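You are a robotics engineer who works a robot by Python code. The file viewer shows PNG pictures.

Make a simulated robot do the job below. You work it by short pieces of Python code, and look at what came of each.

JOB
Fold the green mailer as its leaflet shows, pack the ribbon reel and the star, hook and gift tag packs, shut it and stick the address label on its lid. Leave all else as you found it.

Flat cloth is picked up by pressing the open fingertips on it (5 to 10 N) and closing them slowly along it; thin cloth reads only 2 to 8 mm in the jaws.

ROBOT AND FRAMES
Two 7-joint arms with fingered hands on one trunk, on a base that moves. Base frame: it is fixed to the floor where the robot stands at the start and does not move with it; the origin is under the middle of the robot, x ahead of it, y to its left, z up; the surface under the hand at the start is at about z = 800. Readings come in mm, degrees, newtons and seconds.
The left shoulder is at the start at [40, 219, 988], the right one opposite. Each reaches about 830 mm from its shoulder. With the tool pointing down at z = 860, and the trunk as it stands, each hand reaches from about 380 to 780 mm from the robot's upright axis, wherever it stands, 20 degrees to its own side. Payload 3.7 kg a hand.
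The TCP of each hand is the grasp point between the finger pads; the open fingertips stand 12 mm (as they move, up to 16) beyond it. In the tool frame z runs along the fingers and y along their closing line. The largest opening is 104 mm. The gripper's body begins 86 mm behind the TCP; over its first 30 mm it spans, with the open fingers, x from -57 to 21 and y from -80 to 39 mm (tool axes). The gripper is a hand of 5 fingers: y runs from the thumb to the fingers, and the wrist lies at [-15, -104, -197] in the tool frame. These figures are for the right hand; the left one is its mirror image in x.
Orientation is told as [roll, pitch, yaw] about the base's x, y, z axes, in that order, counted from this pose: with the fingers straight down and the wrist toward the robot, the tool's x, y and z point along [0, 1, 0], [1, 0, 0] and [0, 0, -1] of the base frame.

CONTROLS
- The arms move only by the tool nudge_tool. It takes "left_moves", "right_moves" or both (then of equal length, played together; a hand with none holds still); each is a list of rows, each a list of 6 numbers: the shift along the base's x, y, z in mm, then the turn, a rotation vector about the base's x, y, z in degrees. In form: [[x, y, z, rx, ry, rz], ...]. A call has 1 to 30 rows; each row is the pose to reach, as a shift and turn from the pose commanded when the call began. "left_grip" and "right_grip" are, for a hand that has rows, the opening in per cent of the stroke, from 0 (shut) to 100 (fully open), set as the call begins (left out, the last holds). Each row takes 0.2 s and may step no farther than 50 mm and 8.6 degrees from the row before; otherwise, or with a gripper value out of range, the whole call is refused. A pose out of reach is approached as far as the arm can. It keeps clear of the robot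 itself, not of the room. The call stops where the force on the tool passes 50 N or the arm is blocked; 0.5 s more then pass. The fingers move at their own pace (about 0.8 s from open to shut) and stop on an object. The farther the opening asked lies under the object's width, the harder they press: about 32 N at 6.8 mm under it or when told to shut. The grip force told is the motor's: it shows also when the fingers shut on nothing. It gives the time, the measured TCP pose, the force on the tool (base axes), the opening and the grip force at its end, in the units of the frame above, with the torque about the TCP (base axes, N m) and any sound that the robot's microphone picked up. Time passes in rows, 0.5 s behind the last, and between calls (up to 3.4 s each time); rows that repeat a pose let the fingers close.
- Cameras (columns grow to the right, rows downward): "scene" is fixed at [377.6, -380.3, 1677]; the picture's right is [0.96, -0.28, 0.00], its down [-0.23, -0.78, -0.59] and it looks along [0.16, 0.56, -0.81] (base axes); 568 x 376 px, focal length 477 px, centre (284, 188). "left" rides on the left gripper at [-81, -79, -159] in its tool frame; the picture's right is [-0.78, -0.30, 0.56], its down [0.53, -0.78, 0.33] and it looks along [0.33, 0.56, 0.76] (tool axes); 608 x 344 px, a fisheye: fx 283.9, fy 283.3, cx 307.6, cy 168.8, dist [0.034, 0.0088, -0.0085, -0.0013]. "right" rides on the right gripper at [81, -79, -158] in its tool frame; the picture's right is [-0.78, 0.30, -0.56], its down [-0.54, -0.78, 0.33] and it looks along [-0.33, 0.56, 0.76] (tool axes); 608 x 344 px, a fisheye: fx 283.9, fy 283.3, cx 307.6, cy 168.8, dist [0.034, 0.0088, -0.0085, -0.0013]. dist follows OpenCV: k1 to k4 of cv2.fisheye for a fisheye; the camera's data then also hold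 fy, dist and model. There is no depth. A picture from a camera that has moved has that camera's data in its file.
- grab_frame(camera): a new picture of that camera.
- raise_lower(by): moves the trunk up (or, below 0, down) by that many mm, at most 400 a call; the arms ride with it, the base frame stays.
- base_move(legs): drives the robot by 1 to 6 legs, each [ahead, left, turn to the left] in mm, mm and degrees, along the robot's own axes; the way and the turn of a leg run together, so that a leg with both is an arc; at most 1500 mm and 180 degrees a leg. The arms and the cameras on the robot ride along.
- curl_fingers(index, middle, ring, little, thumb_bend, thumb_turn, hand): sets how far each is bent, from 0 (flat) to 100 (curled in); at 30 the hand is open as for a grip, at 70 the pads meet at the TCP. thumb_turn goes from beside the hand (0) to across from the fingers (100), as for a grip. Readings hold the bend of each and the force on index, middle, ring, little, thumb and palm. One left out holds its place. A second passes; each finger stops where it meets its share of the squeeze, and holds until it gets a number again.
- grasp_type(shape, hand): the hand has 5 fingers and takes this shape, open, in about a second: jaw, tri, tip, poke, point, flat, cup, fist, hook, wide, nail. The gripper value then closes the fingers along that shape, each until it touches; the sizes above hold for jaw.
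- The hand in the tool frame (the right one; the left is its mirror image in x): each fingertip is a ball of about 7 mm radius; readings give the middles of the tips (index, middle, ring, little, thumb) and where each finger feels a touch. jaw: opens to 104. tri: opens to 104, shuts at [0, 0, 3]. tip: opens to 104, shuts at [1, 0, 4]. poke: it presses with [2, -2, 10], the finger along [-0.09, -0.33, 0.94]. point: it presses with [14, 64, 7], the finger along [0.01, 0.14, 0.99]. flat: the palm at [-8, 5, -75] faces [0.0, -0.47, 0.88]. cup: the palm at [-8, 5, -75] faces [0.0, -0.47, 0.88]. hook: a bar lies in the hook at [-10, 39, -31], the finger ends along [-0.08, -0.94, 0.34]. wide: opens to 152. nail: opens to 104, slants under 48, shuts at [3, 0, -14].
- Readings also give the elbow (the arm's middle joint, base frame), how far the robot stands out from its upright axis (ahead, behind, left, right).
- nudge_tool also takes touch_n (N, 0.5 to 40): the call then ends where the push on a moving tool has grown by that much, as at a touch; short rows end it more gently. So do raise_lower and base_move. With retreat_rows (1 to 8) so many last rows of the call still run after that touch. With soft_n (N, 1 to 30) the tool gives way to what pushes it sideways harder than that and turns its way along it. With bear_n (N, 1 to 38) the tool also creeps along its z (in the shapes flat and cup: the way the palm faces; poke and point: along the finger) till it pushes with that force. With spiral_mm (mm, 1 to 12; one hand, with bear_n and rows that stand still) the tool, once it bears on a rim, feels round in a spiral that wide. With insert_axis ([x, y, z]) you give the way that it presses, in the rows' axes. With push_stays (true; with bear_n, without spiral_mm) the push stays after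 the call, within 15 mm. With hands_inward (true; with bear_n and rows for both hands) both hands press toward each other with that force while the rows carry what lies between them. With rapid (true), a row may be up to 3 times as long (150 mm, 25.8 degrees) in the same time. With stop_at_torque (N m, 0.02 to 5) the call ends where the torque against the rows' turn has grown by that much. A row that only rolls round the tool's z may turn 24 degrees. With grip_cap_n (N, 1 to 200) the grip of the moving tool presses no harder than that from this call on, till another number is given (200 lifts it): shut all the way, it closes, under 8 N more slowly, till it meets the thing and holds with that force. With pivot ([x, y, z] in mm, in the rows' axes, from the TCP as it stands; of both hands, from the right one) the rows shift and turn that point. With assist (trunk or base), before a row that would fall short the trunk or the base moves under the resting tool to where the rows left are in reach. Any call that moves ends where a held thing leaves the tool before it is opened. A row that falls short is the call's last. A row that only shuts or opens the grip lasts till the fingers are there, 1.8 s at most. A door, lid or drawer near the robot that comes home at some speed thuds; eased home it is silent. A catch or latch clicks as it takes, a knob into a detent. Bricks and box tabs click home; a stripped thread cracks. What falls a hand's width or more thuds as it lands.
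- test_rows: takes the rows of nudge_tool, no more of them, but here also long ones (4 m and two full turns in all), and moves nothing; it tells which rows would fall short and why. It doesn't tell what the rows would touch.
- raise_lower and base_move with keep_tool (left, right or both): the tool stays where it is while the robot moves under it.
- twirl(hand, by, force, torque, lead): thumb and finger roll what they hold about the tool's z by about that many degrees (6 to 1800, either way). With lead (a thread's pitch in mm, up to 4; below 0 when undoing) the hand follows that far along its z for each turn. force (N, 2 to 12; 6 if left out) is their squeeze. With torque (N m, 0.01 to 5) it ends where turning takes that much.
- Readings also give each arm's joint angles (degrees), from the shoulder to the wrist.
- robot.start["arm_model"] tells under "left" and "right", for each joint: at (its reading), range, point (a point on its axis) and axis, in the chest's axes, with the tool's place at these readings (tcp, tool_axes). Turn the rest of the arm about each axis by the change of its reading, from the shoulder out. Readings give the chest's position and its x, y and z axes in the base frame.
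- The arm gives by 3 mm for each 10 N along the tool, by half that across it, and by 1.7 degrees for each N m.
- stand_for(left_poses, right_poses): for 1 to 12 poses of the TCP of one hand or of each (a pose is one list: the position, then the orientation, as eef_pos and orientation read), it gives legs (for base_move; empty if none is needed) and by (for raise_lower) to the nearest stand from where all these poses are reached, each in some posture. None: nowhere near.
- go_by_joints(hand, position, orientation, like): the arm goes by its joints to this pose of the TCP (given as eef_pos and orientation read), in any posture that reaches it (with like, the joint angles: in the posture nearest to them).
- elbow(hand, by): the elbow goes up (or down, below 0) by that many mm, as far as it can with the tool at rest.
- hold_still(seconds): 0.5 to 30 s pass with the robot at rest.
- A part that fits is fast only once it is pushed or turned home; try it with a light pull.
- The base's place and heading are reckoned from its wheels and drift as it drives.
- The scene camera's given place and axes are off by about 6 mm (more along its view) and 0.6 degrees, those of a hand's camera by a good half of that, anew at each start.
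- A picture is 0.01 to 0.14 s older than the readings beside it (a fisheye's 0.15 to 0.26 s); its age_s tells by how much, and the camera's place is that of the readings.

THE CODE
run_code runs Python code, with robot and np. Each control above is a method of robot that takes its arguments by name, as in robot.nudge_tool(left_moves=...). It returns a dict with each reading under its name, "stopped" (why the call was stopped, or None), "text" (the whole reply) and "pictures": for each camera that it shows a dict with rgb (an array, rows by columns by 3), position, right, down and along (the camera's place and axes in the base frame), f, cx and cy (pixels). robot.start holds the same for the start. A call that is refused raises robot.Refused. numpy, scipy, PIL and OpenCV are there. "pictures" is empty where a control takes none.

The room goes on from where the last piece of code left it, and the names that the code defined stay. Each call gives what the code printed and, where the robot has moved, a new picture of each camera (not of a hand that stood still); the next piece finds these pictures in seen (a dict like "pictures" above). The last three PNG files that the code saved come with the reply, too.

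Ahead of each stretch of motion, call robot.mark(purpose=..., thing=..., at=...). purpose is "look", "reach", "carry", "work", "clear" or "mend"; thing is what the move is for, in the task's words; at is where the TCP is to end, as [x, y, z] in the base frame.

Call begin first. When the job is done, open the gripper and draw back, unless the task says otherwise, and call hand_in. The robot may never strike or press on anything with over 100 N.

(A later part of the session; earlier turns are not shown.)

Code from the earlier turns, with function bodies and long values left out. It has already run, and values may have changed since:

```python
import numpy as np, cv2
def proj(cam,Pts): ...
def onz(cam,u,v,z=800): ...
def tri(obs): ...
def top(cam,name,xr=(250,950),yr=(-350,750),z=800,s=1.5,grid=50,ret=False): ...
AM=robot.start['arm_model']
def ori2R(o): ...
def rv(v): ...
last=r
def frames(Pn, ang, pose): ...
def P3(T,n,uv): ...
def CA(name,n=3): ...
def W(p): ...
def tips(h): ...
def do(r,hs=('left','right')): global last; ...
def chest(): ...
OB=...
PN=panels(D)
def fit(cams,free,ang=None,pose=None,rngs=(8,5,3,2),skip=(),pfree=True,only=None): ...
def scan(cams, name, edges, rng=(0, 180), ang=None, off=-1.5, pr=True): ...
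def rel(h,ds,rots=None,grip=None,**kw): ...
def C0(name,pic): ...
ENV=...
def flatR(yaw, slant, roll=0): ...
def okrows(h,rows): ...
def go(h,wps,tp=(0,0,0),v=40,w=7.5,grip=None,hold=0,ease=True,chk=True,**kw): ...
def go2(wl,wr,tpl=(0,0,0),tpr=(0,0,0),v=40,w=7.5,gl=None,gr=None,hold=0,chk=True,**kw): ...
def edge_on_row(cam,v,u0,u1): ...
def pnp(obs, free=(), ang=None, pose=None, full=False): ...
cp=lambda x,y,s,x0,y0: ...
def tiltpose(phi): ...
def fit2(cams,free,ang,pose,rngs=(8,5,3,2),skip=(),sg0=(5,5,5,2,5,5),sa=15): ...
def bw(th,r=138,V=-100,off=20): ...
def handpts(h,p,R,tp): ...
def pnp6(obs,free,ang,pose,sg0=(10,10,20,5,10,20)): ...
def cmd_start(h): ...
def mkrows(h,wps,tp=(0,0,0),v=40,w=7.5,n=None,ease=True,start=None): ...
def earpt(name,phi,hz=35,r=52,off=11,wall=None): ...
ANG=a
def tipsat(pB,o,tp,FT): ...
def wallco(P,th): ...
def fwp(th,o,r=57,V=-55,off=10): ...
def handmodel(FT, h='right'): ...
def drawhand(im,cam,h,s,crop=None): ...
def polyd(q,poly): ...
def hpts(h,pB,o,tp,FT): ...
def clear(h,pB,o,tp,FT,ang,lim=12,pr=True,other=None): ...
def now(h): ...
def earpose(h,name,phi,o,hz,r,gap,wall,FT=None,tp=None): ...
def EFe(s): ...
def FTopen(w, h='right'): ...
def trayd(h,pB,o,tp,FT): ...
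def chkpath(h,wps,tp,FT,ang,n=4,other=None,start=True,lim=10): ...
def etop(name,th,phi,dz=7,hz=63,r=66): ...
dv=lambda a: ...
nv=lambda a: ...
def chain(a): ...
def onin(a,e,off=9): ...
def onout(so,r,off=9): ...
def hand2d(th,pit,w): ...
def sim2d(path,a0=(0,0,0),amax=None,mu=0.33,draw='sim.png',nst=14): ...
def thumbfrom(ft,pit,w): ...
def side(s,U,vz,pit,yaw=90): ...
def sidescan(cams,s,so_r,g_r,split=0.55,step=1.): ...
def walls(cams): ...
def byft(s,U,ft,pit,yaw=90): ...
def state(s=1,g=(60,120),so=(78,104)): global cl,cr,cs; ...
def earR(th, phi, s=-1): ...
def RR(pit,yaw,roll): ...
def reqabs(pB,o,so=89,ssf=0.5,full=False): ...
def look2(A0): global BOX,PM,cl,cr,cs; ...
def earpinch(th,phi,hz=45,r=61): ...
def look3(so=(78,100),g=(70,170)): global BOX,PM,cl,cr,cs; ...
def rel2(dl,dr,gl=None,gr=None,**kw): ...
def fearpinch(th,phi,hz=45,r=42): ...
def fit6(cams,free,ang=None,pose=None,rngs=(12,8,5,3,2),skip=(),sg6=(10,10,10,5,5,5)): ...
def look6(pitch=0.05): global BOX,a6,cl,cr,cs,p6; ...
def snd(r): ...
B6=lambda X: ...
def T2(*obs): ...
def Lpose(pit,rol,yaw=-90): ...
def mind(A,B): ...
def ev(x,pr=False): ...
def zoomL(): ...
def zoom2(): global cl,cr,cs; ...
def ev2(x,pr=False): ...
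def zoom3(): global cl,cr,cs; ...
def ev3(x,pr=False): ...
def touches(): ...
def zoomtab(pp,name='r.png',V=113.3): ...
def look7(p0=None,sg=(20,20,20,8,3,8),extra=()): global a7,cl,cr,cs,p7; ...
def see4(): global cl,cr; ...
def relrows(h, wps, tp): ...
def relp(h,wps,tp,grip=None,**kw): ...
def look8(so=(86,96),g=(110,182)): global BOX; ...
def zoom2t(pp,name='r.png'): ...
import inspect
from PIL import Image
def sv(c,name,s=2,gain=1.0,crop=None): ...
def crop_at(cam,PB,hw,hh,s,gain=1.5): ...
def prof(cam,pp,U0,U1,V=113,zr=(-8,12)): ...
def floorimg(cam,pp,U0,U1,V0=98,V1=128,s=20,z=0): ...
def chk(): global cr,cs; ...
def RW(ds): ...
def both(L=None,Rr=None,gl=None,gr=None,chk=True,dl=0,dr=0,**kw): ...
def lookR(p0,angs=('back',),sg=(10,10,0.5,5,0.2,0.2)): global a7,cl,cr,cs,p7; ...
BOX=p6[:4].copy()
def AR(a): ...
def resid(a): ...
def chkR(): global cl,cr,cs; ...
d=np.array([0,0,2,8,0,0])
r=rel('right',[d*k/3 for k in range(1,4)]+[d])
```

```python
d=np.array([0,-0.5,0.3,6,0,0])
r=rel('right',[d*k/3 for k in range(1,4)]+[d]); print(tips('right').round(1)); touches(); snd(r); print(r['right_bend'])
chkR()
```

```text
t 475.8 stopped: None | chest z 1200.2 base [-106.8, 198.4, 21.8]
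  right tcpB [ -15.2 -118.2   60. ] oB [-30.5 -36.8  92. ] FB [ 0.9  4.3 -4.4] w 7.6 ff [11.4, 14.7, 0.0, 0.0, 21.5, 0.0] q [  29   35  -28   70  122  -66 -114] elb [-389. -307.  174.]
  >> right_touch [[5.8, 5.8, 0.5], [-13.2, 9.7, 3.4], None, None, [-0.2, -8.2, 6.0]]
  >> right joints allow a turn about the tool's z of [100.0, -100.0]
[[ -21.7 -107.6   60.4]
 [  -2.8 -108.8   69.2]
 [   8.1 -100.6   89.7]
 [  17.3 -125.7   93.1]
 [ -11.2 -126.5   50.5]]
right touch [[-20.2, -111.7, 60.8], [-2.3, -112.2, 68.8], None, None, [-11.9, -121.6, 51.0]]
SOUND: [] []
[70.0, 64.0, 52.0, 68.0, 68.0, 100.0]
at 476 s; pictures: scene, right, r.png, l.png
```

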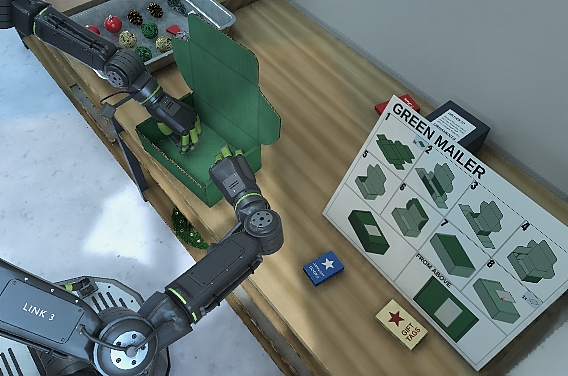

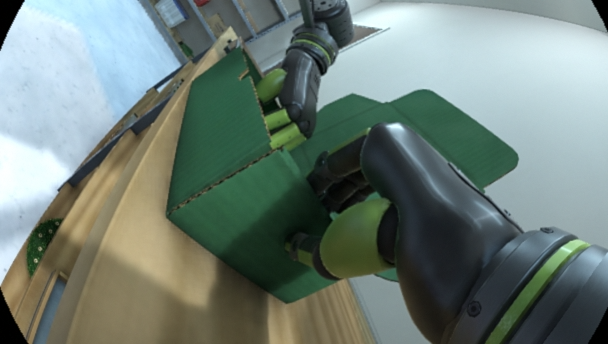

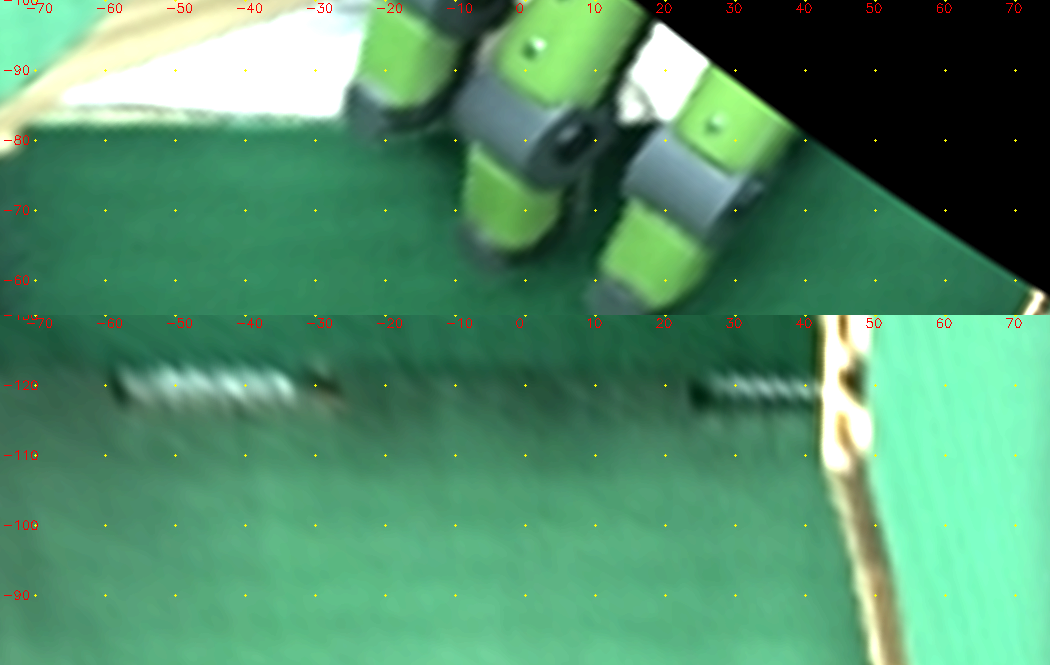

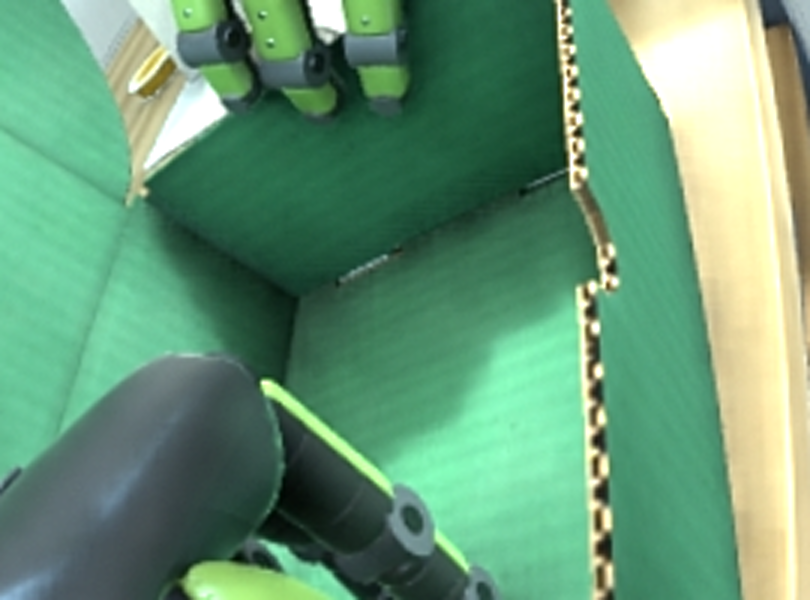

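```python
robot.mark(purpose='work',thing='right inner wall of the green mailer (tabs into slots)',at=W([-15,-118,55]).round().tolist())
r=rel('right',[(0,-0.3,-2,-4,1,0),(0,-0.8,-4,-8,3,0),(0,-1.3,-6,-12,6,0),(0,-2,-8,-15,9,0),(0,-2,-8,-15,9,0)]); print(tips('right').round(1)); touches(); snd(r); print(r['right_bend'])
chkR()
```

```text
t 477.0 stopped: None | chest z 1198.4 base [-106.8, 198.4, 21.8]
  right tcpB [ -14.1 -118.8   60.2] oB [-21.5 -22.6  87.6] FB [-2.7  7.5  5.8] w 6.2 ff [8.4, 12.0, 0.0, 0.0, 12.5, 0.0] q [ 37  40 -40  77 110 -61 -96] elb [-371. -326.  206.]
  >> right_touch [[7.6, 4.8, 1.0], [-11.9, 8.1, 1.3], None, None, [0.3, -5.4, 4.7]]
  >> right joints allow a turn about the tool's z of [40.0, -120.0]
[[ -20.7 -108.3   58.9]
 [  -0.9 -108.6   65.6]
 [  12.7  -94.9   81.3]
 [  22.8 -118.5   89.4]
 [ -12.1 -127.5   52.8]]
right touch [[-20.6, -112.7, 58.6], [-2.3, -113.0, 66.2], None, None, [-12.8, -122.1, 54.0]]
SOUND: [] []
[70.0, 67.0, 52.0, 68.0, 69.0, 100.0]
at 477 s; pictures: scene, right, r.png, l.png
```

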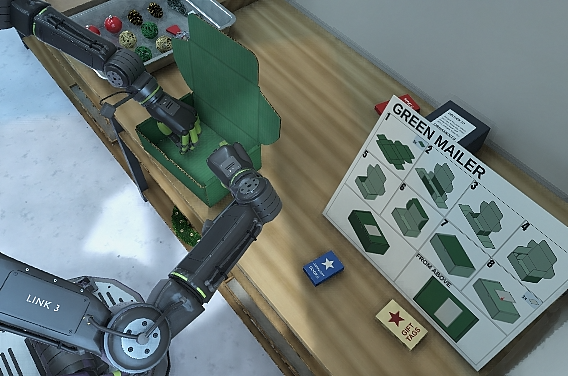

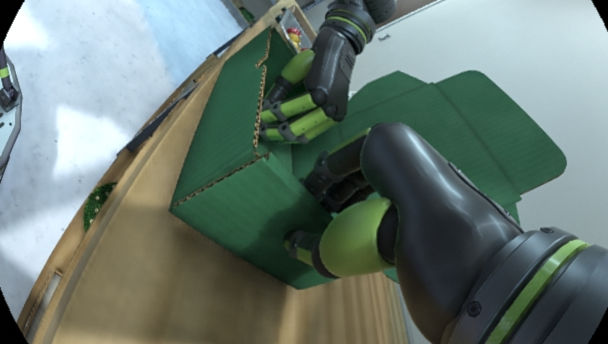

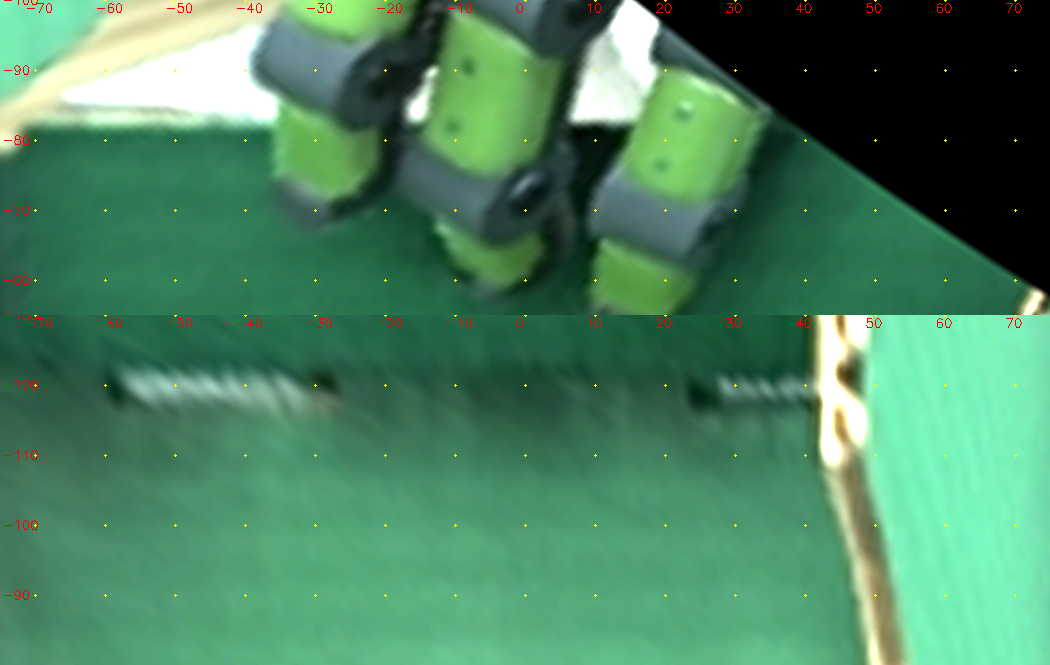

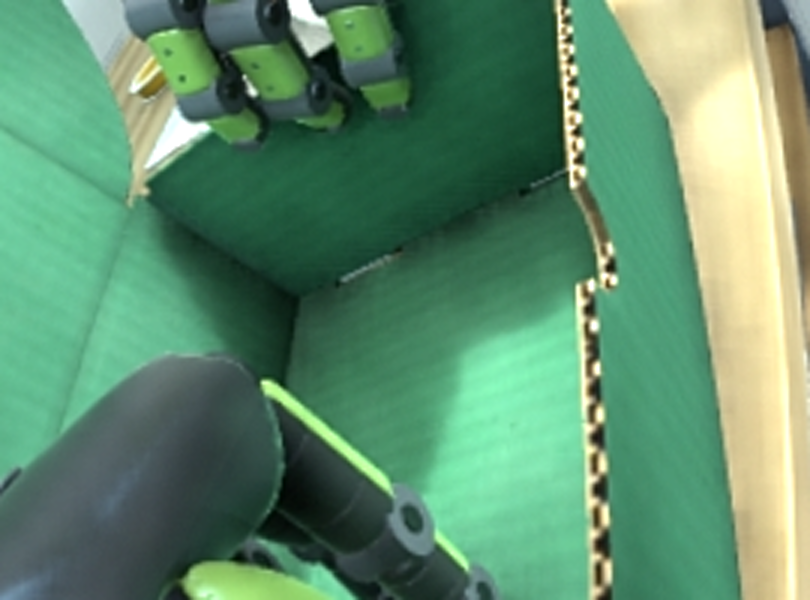

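```python
r=rel('right',[(0,0,-1,-2,3,0),(0,0,-3,-4,6,0),(-0.3,-0.3,-6,-4.5,8,0),(-0.6,-0.8,-9,-5,9.5,0),(-1,-1.3,-12,-5.3,10.5,0),(-1.2,-1.8,-15,-5.5,11.5,0),(-1.2,-1.8,-15,-5.5,11.5,0)]); print(tips('right').round(1)); touches(); snd(r); print(r['right_bend'])
chkR()
```

```text
t 478.5 stopped: None | chest z 1199.5 base [-106.8, 198.4, 21.8]
  right tcpB [ -13.9 -119.    59.9] oB [-12.6 -17.1  84.4] FB [-5.4  8.3 23.7] w 6.2 ff [8.5, 11.1, 0.1, 29.3, 10.8, 0.1] q [ 44  38 -45  74 104 -66 -85] elb [-345. -322.  219.]
  >> right_touch [[7.3, 4.5, 1.0], [-11.8, 7.1, 2.3], None, [-45.5, 13.3, -4.8], [0.1, -5.0, 5.5]]
  >> right joints allow a turn about the tool's z of [190.0, -110.0]
  >> heard click, click
[[ -20.6 -108.7   58.7]
 [  -0.  -108.5   62.3]
 [  15.7  -93.7   74.5]
 [  25.2 -116.9   83.6]
 [ -12.6 -127.6   53.5]]
right touch [[-20.3, -113.3, 58.8], [-1.3, -113.6, 62.3], None, [30.1, -114.9, 77.8], [-13.1, -122.3, 53.3]]
SOUND: [('heard', 'click, click')] ['heard: click, click']
[70.0, 67.0, 52.0, 67.0, 70.0, 100.0]
at 479 s; pictures: scene, right, r.png, l.png
```

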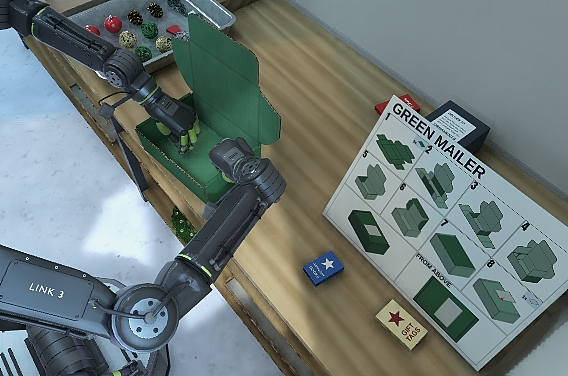

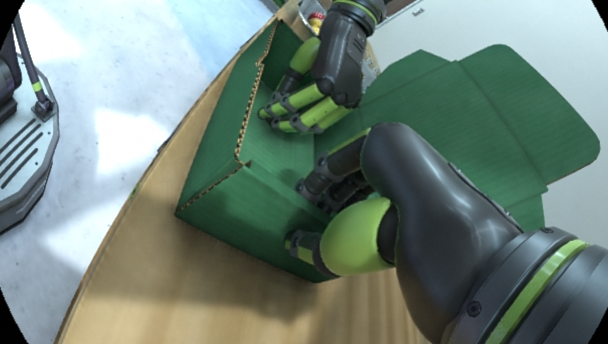

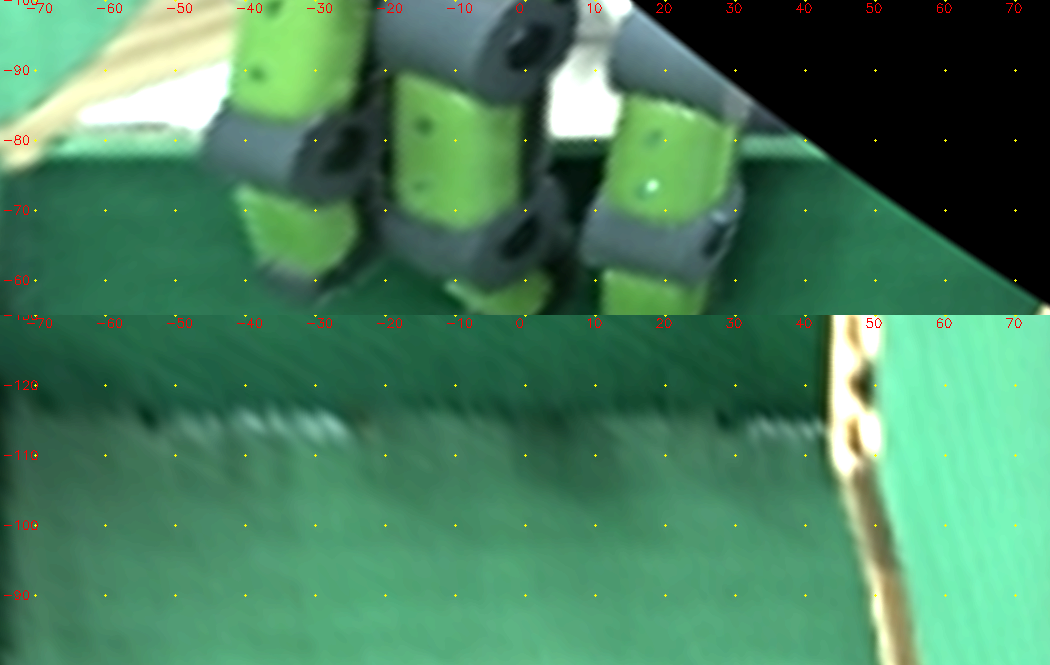

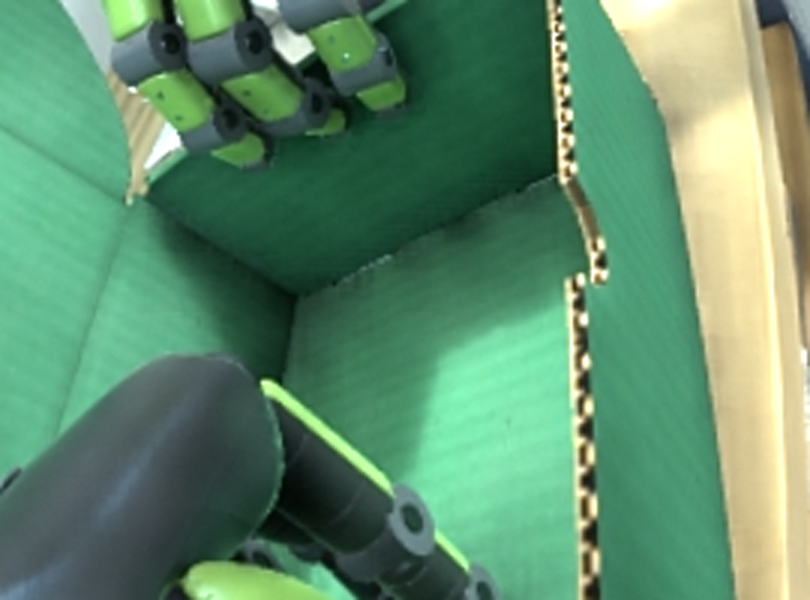

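```python
robot.mark(purpose='clear',thing='green mailer (both side walls latched)',at=W([-20,-135,150]).round().tolist())
d=np.array([2,3.5,13,0,-3,0]); e=np.array([1,-2.5,8])
r=both(RW([e*k/3 for k in range(1,4)]),RW([d*k/3 for k in range(1,4)])); print(tips('right').round(1)); touches(); snd(r)
print(ENV)
```

```text
t 479.6 stopped: None | chest z 1201.7 base [-106.7, 198.4, 21.8]
  left tcpB [-17.4  44.1  10.6] oB [ -0.2  -3.1 -69.7] FB [ 1.1 -1.2  3.2] w 0.0 ff [0.1, 0.0, 0.0, 0.1, 0.0, 0.1] q [ 71  28 -99  86  74 -31   1] elb [-155.  411.  302.]
  right tcpB [ -11.2 -119.6   58.7] oB [-12.9 -16.5  84.2] FB [-1.3  4.3  4.7] w 6.1 ff [7.5, 10.4, 0.0, 0.0, 14.8, 0.0] q [ 44  38 -45  75 104 -65 -84] elb [-345. -327.  225.]
  >> right_touch [[6.0, 3.5, 1.6], [-11.8, 6.6, 2.5], None, None, [-0.7, -5.4, 5.7]]
  >> left joints allow a turn about the tool's z of [0.0, 0.0]
  >> right joints allow a turn about the tool's z of [180.0, -110.0]
[[ -17.9 -109.9   57.2]
 [   2.2 -110.1   61. ]
 [  18.4  -94.3   73.2]
 [  29.5 -115.1   83.2]
 [ -10.6 -129.5   51.7]]
right touch [[-16.3, -114.9, 56.9], [1.4, -114.6, 60.8], None, None, [-9.7, -123.5, 52.0]]
SOUND: [] []
{'edge': array([[354.8, 216.9, 800. ],
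       [276.2, 405.3, 800. ]]), 'tray': array([[209.6, 616.8, 858. ],
       [582.5, 782.3, 858. ]]), 'leaf': array([[ 619.3,  130.1,  803. ],
       [ 758.1,  189.6, 1060. ],
       [ 773.3, -258.8,  803. ]]), 'hook': array([577.1,  10.8, 803. ]), 'tags': array([ 681.9, -144. ,  803. ])}
at 480 s; pictures: scene
```

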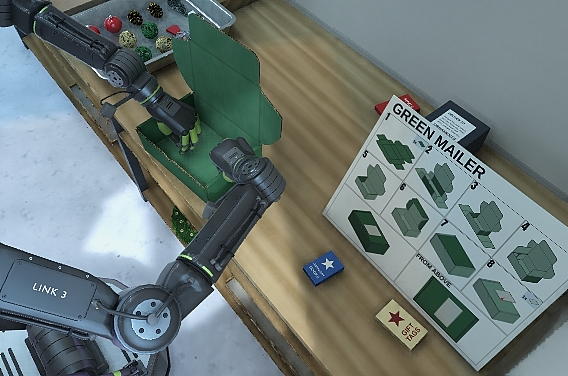

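```python
FO=FTopen(45)
wr=[([-13,-120,85],[-10,-14,82]),([-16,-128,125],[-6,-10,68]),([-15,-190,190],[0,-10,35]),([5,-250,230],[0,-10,5])]
chkpath('right',wr,(0,0,0),FO,{'soR':90,'ssR':90,'siR':90},other=now('left'),lim=15)
rows=mkrows('right',wr,v=45,w=8)
r=both(None,rows,gr=30,dr=1); snd(r)
PICS={}
PICS['l1']=CA('left',8); PICS['r1']=CA('right',8); PICS['s1']=CA('scene',8)
sv(PICS['l1'],'l.png',6,1.3,(150,0,280,100)); sv(PICS['r1'],'r.png',2,1.2)
```

```text
[ -13 -120   85] [-10 -14  82] {'ssR': (11, 'L3', 'out', [30, -218]), 'siR': (8, 'R3', 'out', [19, -207])}
[ -16 -128  125] [ -6 -10  68] {}
[ -15 -190  190] [  0 -10  35] {}
[   5 -250  230] [  0 -10   5] {}
t 483.5 stopped: None | chest z 1199.2 base [-106.8, 198.4, 21.8]
  right tcpB [   4.  -250.6  226. ] oB [ 0.9 -9.9  4.8] FB [0.5 0.1 0.8] w 46.0 ff [0.0, 0.0, 0.0, 0.0, 0.1, 0.1] q [ 58  59 -46 104  59 -65  26] elb [-387. -399.  316.]
  >> right joints allow a turn about the tool's z of [160.0, -170.0]
SOUND: [] []
at 483 s; pictures: scene, right, l.png, r.png
```

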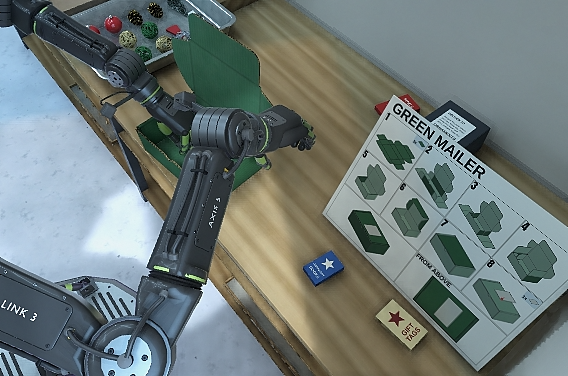

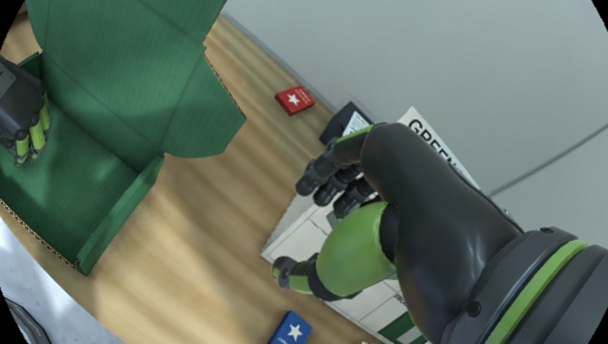

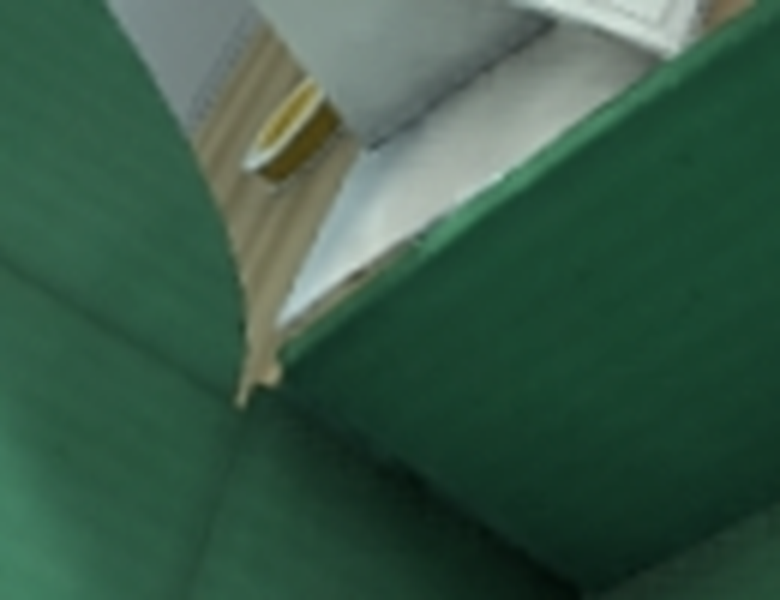

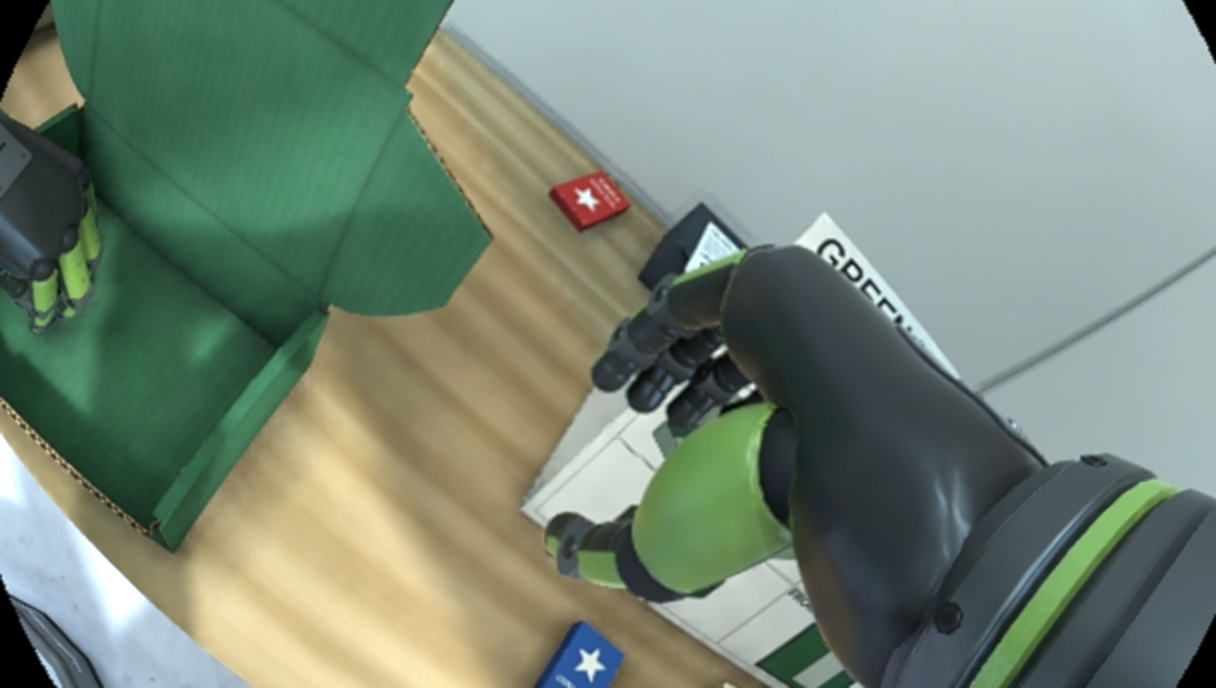

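```python
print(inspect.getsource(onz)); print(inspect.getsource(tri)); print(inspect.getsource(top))
TF=np.array([276.2,405.3,800,22.5])
def Tx(p): return (np.asarray(p,float)-TF[:3])@rv([0,0,TF[3]])
def WT(p): return np.asarray(p,float)@rv([0,0,TF[3]]).T+TF[:3]
c=PICS['l1']
for n,(x,y),z in [('A',(362,148),802),('B',(278,325),802),('C',(545,22),802),('D',(680,52),802),('reelL',(245,165),816),('reelR',(318,80),816),('reelb',(275,187),800)]:
    print(n,Tx(onz(c,(150+(x+.5)/6-.5,(y+.5)/6-.5),z)).round())
print(Tx(ENV['leaf']).round(),Tx(c['position']).round(),Tx(PICS['r1']['position']).round())
```

```text
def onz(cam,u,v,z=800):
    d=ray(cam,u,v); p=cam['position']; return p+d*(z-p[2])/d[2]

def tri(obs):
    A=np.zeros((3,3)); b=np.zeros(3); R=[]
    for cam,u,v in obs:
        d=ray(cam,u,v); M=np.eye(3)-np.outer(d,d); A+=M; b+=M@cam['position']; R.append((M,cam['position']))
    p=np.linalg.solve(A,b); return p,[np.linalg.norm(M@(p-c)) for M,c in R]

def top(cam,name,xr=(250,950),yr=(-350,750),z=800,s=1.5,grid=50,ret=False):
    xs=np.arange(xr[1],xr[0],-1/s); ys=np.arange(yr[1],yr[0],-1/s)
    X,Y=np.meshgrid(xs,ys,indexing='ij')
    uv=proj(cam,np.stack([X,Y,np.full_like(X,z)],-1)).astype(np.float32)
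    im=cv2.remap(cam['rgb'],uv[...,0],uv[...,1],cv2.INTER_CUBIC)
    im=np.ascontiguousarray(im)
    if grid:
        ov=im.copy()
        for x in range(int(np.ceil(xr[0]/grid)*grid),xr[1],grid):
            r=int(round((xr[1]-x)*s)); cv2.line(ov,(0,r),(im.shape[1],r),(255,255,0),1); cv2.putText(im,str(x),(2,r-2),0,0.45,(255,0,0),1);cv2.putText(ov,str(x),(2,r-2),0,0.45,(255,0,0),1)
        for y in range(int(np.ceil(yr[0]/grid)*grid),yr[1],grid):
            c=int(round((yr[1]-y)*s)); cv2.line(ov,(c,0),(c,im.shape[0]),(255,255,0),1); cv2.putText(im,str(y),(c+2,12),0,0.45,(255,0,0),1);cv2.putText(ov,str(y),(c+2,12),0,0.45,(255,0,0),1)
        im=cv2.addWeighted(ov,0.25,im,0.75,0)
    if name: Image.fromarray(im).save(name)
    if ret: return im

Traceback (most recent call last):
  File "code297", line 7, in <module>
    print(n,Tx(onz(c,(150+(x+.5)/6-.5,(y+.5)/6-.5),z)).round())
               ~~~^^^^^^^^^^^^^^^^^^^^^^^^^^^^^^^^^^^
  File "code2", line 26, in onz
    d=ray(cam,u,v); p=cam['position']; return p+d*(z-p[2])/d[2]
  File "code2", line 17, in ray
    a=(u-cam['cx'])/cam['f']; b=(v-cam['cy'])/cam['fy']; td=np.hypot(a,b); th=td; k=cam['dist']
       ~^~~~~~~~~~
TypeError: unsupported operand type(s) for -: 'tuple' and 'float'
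at 483 s; pictures: none, as the robot has not moved
```

```python
for n,(x,y),z in [('A',(362,148),802),('B',(278,325),802),('C',(545,22),802),('D',(680,52),802),('reelL',(245,165),816),('reelR',(318,80),816),('reelb',(275,187),800)]:
    print(n,Tx(onz(c,150+(x+.5)/6-.5,(y+.5)/6-.5,z)).round())
print(Tx(ENV['leaf']).round(),Tx(c['position']).round(),Tx(PICS['r1']['position']).round())
def topT(cam,dr,lr,z,s=2,grid=20,gain=1.3):
    # rows: depth decreasing; columns: left decreasing
    D,L_=np.meshgrid(np.arange(dr[1],dr[0],-1/s),np.arange(lr[1],lr[0],-1/s),indexing='ij')
    uv=proj(cam,WT(np.stack([D,L_,np.full_like(D,z)],-1))).astype(np.float32)
    im=np.ascontiguousarray(np.clip(cv2.remap(cam['rgb'].astype(np.float32),uv[...,0],uv[...,1],cv2.INTER_CUBIC)*gain,0,255).astype(np.uint8))
    for d in range(int(np.ceil(dr[0]/grid)*grid),dr[1],grid):
        y=int(round((dr[1]-d)*s)); cv2.putText(im,str(d),(2,y+4),0,0.4,(255,0,255),1)
        for l in range(int(np.ceil(lr[0]/grid)*grid),lr[1],grid): cv2.circle(im,(int(round((lr[1]-l)*s)),y),1,(0,255,255),-1)
    for l in range(int(np.ceil(lr[0]/grid)*grid),lr[1],grid*2): cv2.putText(im,str(l),(int((lr[1]-l)*s)-16,10),0,0.4,(255,0,255),1)
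    return im
Image.fromarray(np.hstack([topT(PICS[k],(480,680),(-360,-180),15,s=3) for k in ('r1','s1')])).save('r.png')
Image.fromarray(topT(PICS['l1'],(160,640),(-760,-280),2,s=2,gain=1.5)).save('l.png')
Image.fromarray(np.hstack([topT(PICS[k],(480,700),(-540,-330),70,s=2.8) for k in ('r1','s1')])).save('s.png')
```

```text
A [ 402. -479.    2.]
B [ 402. -386.    2.]
C [ 301. -475.    2.]
D [ 215. -392.    2.]
reelL [ 483. -512.   16.]
reelR [ 448. -542.   16.]
reelb [ 482. -513.    0.]
[[ 212. -386.    3.]
 [ 363. -384.  260.]
 [ 205. -804.    3.]] [-46.  -5. 168.] [  10. -277.  378.]
at 483 s; pictures: r.png, l.png, s.png
```

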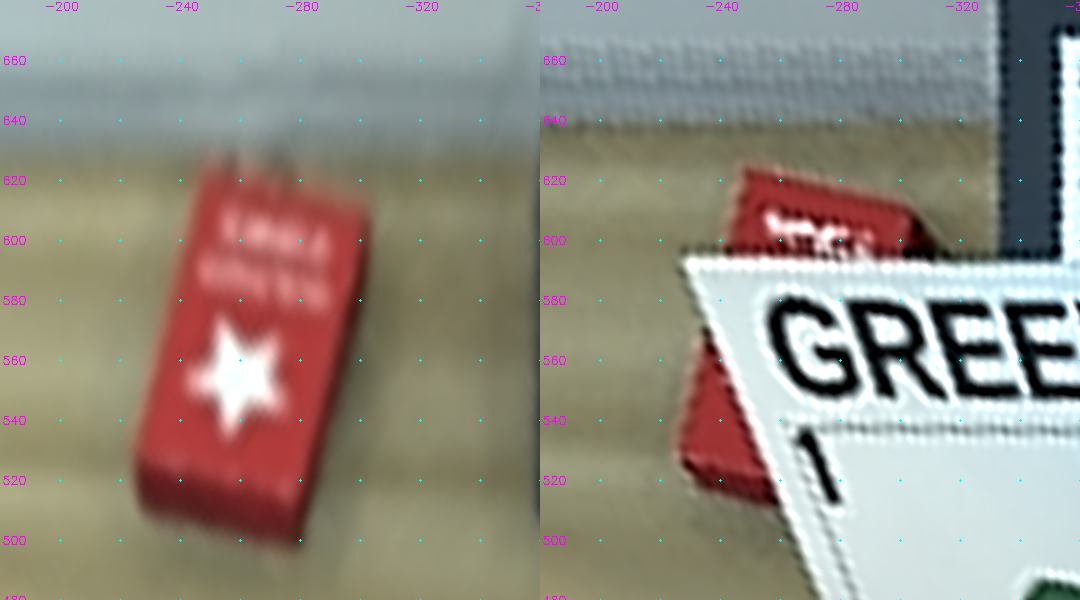

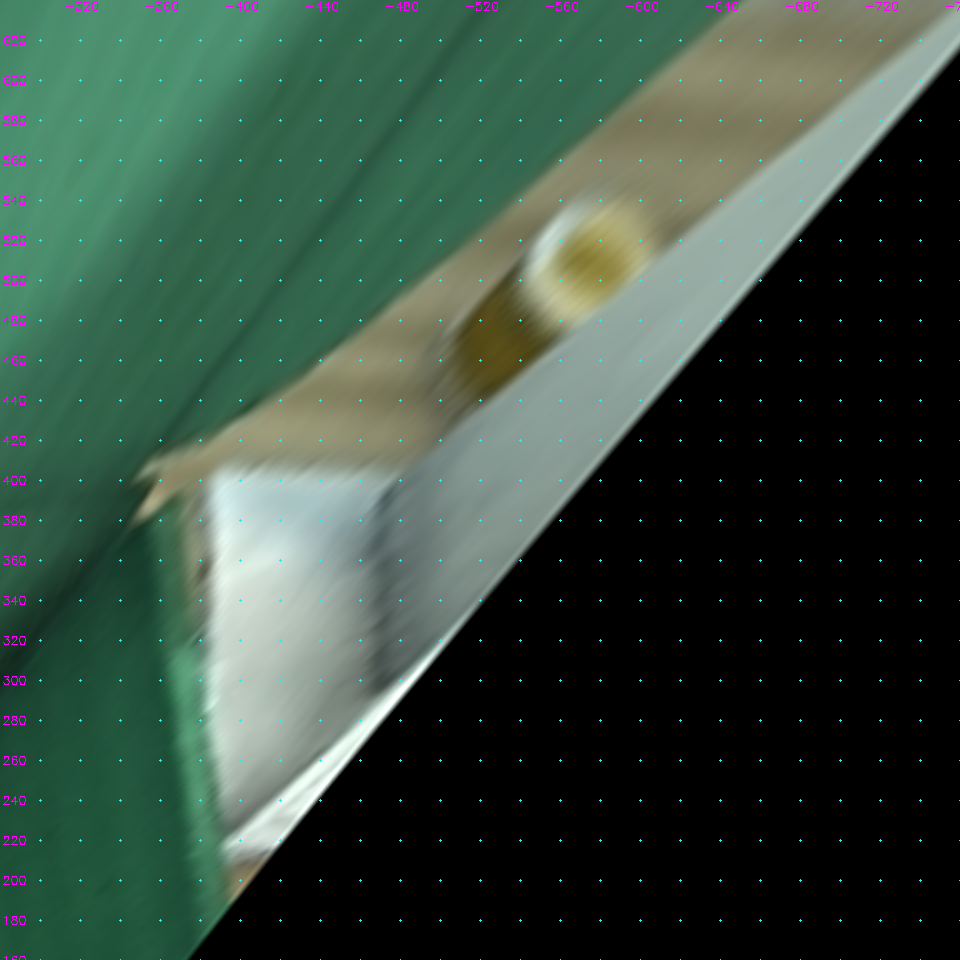

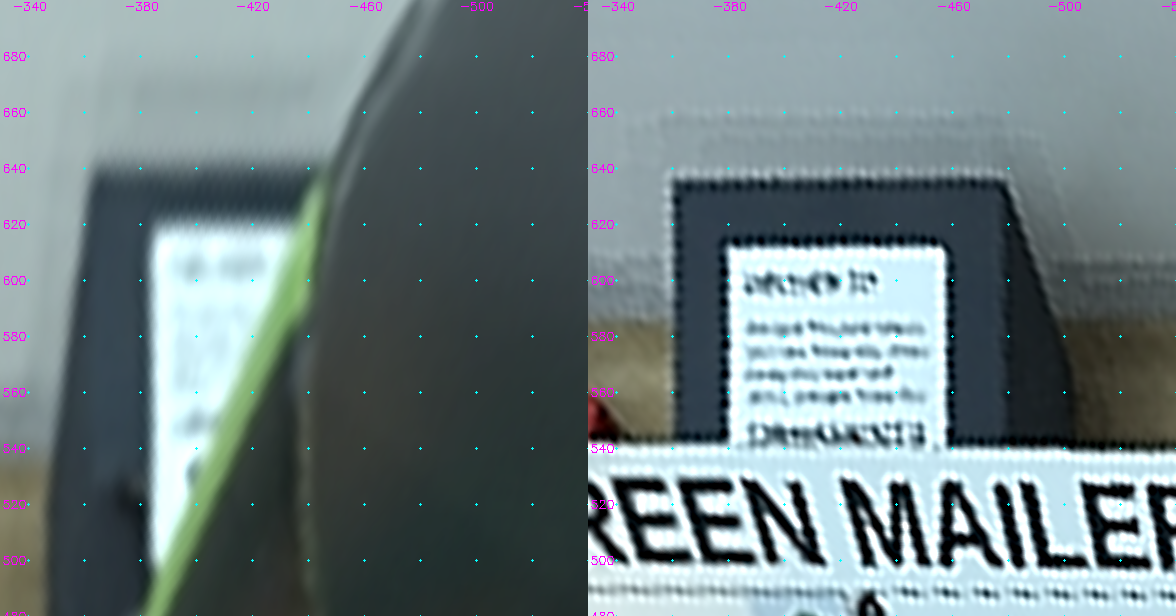

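```python
def fkax(h,q):
    m=AM[h]; R=np.eye(3); t=np.zeros(3); pts=[]; axs=[]
    for i in range(7):
        p=np.array(m['point'][i]); a=np.array(m['axis'][i]); a=a/np.linalg.norm(a)
        pts.append(R@p+t); axs.append(R@a)
        Ri=rv(a*(q[i]-m['at'][i])); t=R@(p-Ri@p)+t; R=R@Ri
    return R@np.array(m['tcp'])+t, R@np.array(m['tool_axes']).T, np.array(pts), np.array(axs)
c_,A_=chest(); im=cv2.resize(np.clip(PICS['s1']['rgb']*1.4,0,255).astype(np.uint8),None,fx=3,fy=3,interpolation=cv2.INTER_CUBIC)
for h in('right','left'):
    _,_,pts,axs=fkax(h,last[h+'_joint angles']); Pw=c_+pts@A_.T; print(h,Tx(Pw).round(), np.linalg.norm(pts[3]-pts[1]),np.linalg.norm(pts[5]-pts[3]))
    cam=PICS['s1']
    for P_,rr in [(Pw[3]+(Pw[5]-Pw[3])*t,40) for t in np.linspace(0,1,5)]+[(Pw[1]+(Pw[3]-Pw[1])*t,50) for t in (0.5,0.8)]+[(Pw[6],5),(Pw[4],5)]:
        uv=(proj(cam,P_)+.5)*3-.5; z=(P_-cam['position'])@cam['along']; cv2.circle(im,tuple(np.round(uv).astype(int)),int(rr*cam['f']/z*3),(255,255,0),1)
    for k in(-1,1):
        uv=(proj(cam,Pw[5]+k*40*A_@axs[5])+.5)*3-.5; cv2.circle(im,tuple(np.round(uv).astype(int)),4,(255,0,0),-1)
Image.fromarray(im[:,:1100]).save('s.png')
```

```text
right [[-394. -197.  399.]
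 [-394. -265.  399.]
 [-353. -347.  373.]
 [-240. -530.  316.]
 [-156. -493.  343.]
 [  -4. -381.  407.]
 [  35. -372.  370.]] 317.8241524538105 293.4551023232294
left [[-389.  104.  400.]
 [-389.  173.  400.]
 [-308.  217.  374.]
 [-114.  301.  305.]
 [ -57.  232.  270.]
 [  29.   64.  206.]
 [  45.   33.  164.]] 317.7950333134176 293.40467988447926
at 483 s; pictures: s.png
```

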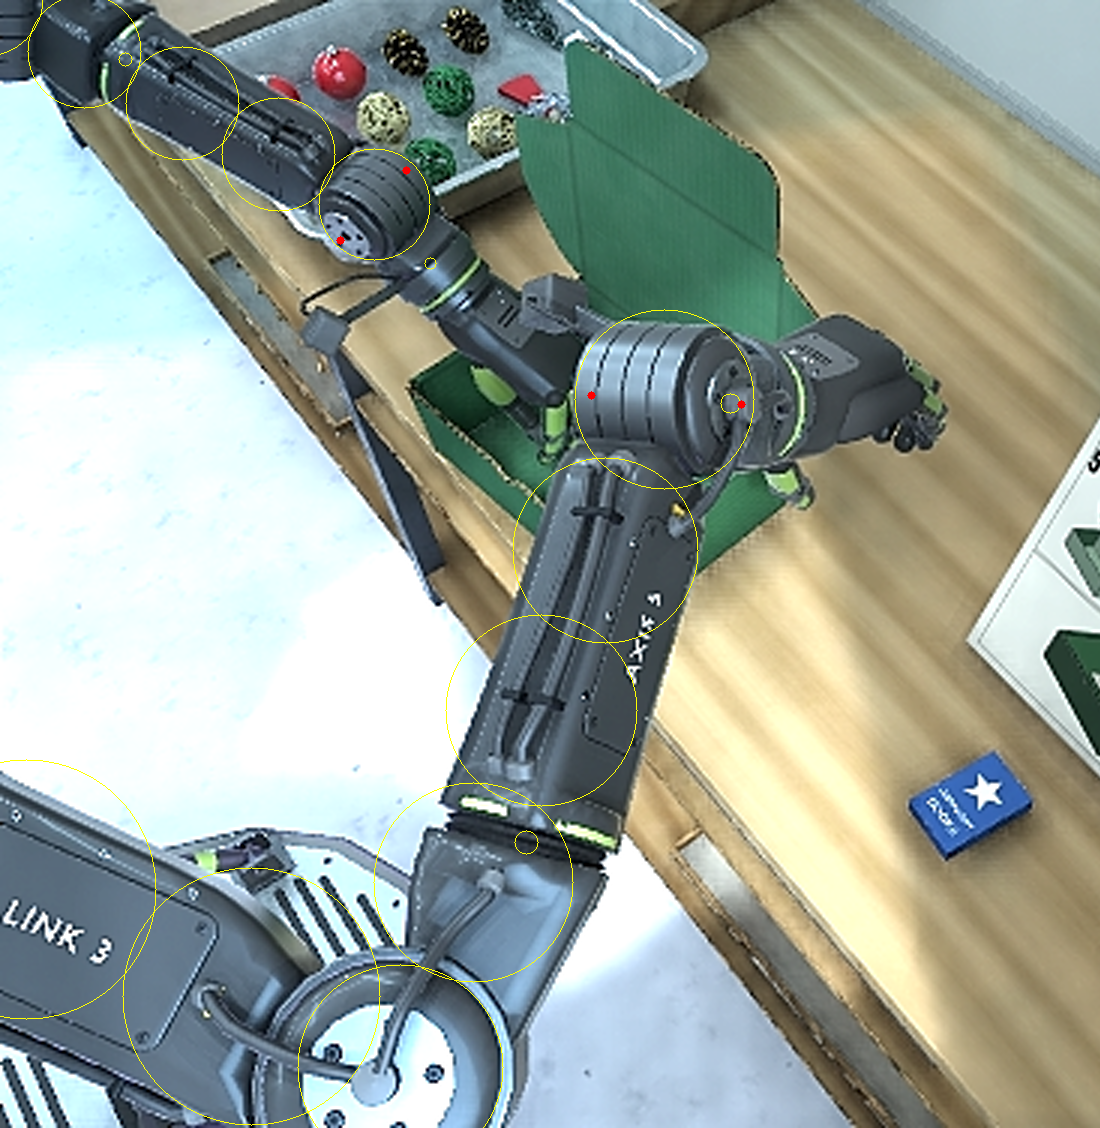

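```python
from scipy.spatial import cKDTree
def quad(a,b,c,step=6):
    a,b,c=[np.array(x,float) for x in(a,b,c)]; u=np.linspace(0,1,int(np.linalg.norm(b-a)/step)+2); v=np.linspace(0,1,int(np.linalg.norm(c-a)/step)+2)
    return (a+u[:,None,None]*(b-a)+v[None,:,None]*(c-a)).reshape(-1,3)
def boxpts(pose=None,ang=None,step=6):
    from scipy.spatial import Delaunay
    T=frames(PN,ANG if ang is None else ang,BOX if pose is None else pose); out=[]
    for n,v in PN.items():
        poly=np.array(v[3],float); lo,hi=poly.min(0),poly.max(0); g=quad([*lo,0],[hi[0],lo[1],0],[lo[0],hi[1],0],step)[:,:2]; g=g[polyd(g,v[3])<1]
        g=np.vstack([g]+[np.linspace(poly[i],poly[(i+1)%len(poly)],20) for i in range(len(poly))]); out.append(P3(T,n,g))
    return Tx(np.vstack(out))
ANG.update(soR=90,ssR=90,siR=90,efR=90,ebR=90,front=86,back=86)
def mkobs():
    global OB,KD
    st=quad([212,-470,0],[403,-470,0],[212,-470,260]); st=st[(st[:,0]>=212+st[:,2]*151/260)&(st[:,0]<=403-st[:,2]*40/260)]
    OB={'leaf':quad([212,-385,0],[363,-385,260],[207,-804,0]),'strut':st,
        'block':np.vstack([quad([BK[0],BK[2],BK[4]],[BK[1],BK[2],BK[4]],[BK[0],BK[3],BK[4]]),quad([BK[0],BK[2],0],[BK[0],BK[3],0],[BK[0],BK[2],BK[4]]),quad([BK[0],BK[2],0],[BK[1],BK[2],0],[BK[0],BK[2],BK[4]]),quad([BK[0],BK[3],0],[BK[1],BK[3],0],[BK[0],BK[3],BK[4]])]),
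        'label':quad([LB[0],LB[2],LB[4]],[LB[1],LB[2],LB[4]],[LB[0],LB[3],LB[4]]),'wall':quad([650,100,0],[650,-700,0],[650,100,400],10),'box':boxpts()}
    KD={k:cKDTree(v) for k,v in OB.items()}
BK=[545,637,-478,-362,70]; LB=[495,615,-460,-381,70]; mkobs()
def dists(P,rr,nm=None,skip=()):
    out={}
    for k,t in KD.items():
        if k in skip: continue
        d=t.query(P)[0]-rr; i=np.argmin(d); out[k]=(round(float(d[i])),nm[i] if nm else i)
    return out
def FTasym(w,ys,h):
    A=FTopen(w+2*ys,h); B=FTopen(w-2*ys,h); F=np.vstack([A[:4],B[4:]]); F[:,2]-=3.5; return F
REEL=np.array([465,-530,0.]); res=[]
for h in('right','left'):
  sg=1 if h=='right' else -1
  for ys in(0,14):
    F=FTasym(88,ys,h); mid=(F[0]+F[4])/2
    for roll in(0,10,20,30,40,50):
      for yaw in range(-170,1,10):
        o=[-sg*roll,0,yaw]; R=ori2R(o)
        P,rr,nm=hpts(h,REEL+[0,0,10],R,mid,F); dh=dists(P,rr,nm); mh=min(v[0] for v in dh.values())
        if mh<3: continue
        Wp=REEL+[0,0,10]+R@(np.array([-15*sg,-104,-197])-mid); best=(-99,)
        dw=min(v[0] for v in dists(Wp[None],np.array([46])).values())
        for ls in(-120,-180,-240,-300,-360):
          for sz in(350,425):
            S=np.array([-62,ls,sz]); D=np.linalg.norm(Wp-S)
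            if D>598: continue
            e=(Wp-S)/D; x=(318**2-293.4**2+D*D)/(2*D); rad=np.sqrt(318**2-x*x); u=np.cross(e,[0,0,1.]); u/=np.linalg.norm(u); up=np.cross(u,e)
            for sw in range(-90,91,30):
                El=S+e*x+rad*(np.cos(np.radians(sw))*up+np.sin(np.radians(sw))*u)
                Pa=np.vstack([np.linspace(El,Wp,12),np.linspace(S,El,6)]); ra=np.r_[np.linspace(46,36,12),np.full(6,50)]
                m=min(v[0] for v in dists(Pa,ra,skip=('wall','block','label')).values())
                if m>best[0]: best=(m,ls,sz,sw,round(D))
        res.append((min(mh+8,dw,best[0]),h,ys,roll,yaw,mh,dw,best,Wp.round()))
res.sort(key=lambda x:-x[0])
for x in res[:14]: print(x)
print()
for x in [x for x in res if x[1]=='right'][:10]: print(x)
```

```text
(24, 'left', 14, 40, -130, 16, 66, (30, -240, 425, -60, 588), array([ 454., -367.,  173.]))
(22, 'left', 0, 40, -140, 14, 61, (31, -300, 350, -60, 566), array([ 471., -376.,  174.]))
(22, 'left', 0, 40, -130, 14, 68, (22, -240, 425, -60, 582), array([ 444., -377.,  174.]))
(22, 'left', 14, 40, -120, 14, 53, (25, -240, 425, -60, 565), array([ 426., -372.,  173.]))
(20, 'right', 0, 30, -60, 12, 76, (21, -240, 350, -90, 592), array([ 486., -398.,  191.]))
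(20, 'right', 14, 30, -50, 17, 67, (20, -300, 350, -60, 546), array([ 453., -386.,  190.]))
(20, 'left', 14, 30, -120, 18, 66, (20, -300, 350, -60, 545), array([ 452., -387.,  190.]))
(19, 'left', 14, 30, -130, 11, 76, (25, -240, 350, -60, 581), array([ 477., -386.,  190.]))
(18, 'left', 0, 30, -140, 14, 75, (18, -240, 350, -90, 596), array([ 490., -399.,  191.]))
(18, 'left', 0, 30, -130, 18, 73, (18, -240, 350, -60, 574), array([ 467., -397.,  191.]))
(17, 'right', 0, 30, -50, 15, 70, (17, -240, 350, -60, 570), array([ 463., -397.,  191.]))
(17, 'right', 14, 20, -70, 16, 75, (17, -300, 350, -90, 564), array([ 472., -402.,  202.]))
(17, 'right', 14, 30, -60, 9, 75, (26, -240, 350, -60, 582), array([ 478., -387.,  190.]))
(17, 'left', 0, 40, -150, 9, 58, (21, -300, 350, -90, 592), array([ 498., -380.,  174.]))

(20, 'right', 0, 30, -60, 12, 76, (21, -240, 350, -90, 592), array([ 486., -398.,  191.]))
(20, 'right', 14, 30, -50, 17, 67, (20, -300, 350, -60, 546), array([ 453., -386.,  190.]))
(17, 'right', 0, 30, -50, 15, 70, (17, -240, 350, -60, 570), array([ 463., -397.,  191.]))
(17, 'right', 14, 20, -70, 16, 75, (17, -300, 350, -90, 564), array([ 472., -402.,  202.]))
(17, 'right', 14, 30, -60, 9, 75, (26, -240, 350, -60, 582), array([ 478., -387.,  190.]))
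(15, 'right', 0, 40, -30, 7, 57, (21, -180, 425, -60, 589), array([ 432., -380.,  174.]))
(13, 'right', 0, 30, -40, 17, 51, (13, -240, 350, -60, 550), array([ 440., -399.,  191.]))
(13, 'right', 14, 40, -40, 5, 68, (30, -240, 425, -60, 583), array([ 448., -368.,  173.]))
(12, 'right', 0, 40, -40, 4, 64, (28, -300, 350, -60, 555), array([ 459., -376.,  174.]))
(12, 'right', 14, 30, -70, 4, 74, (16, -300, 350, -90, 594), array([ 503., -391.,  190.]))
at 483 s; pictures: none, as the robot has not moved
```

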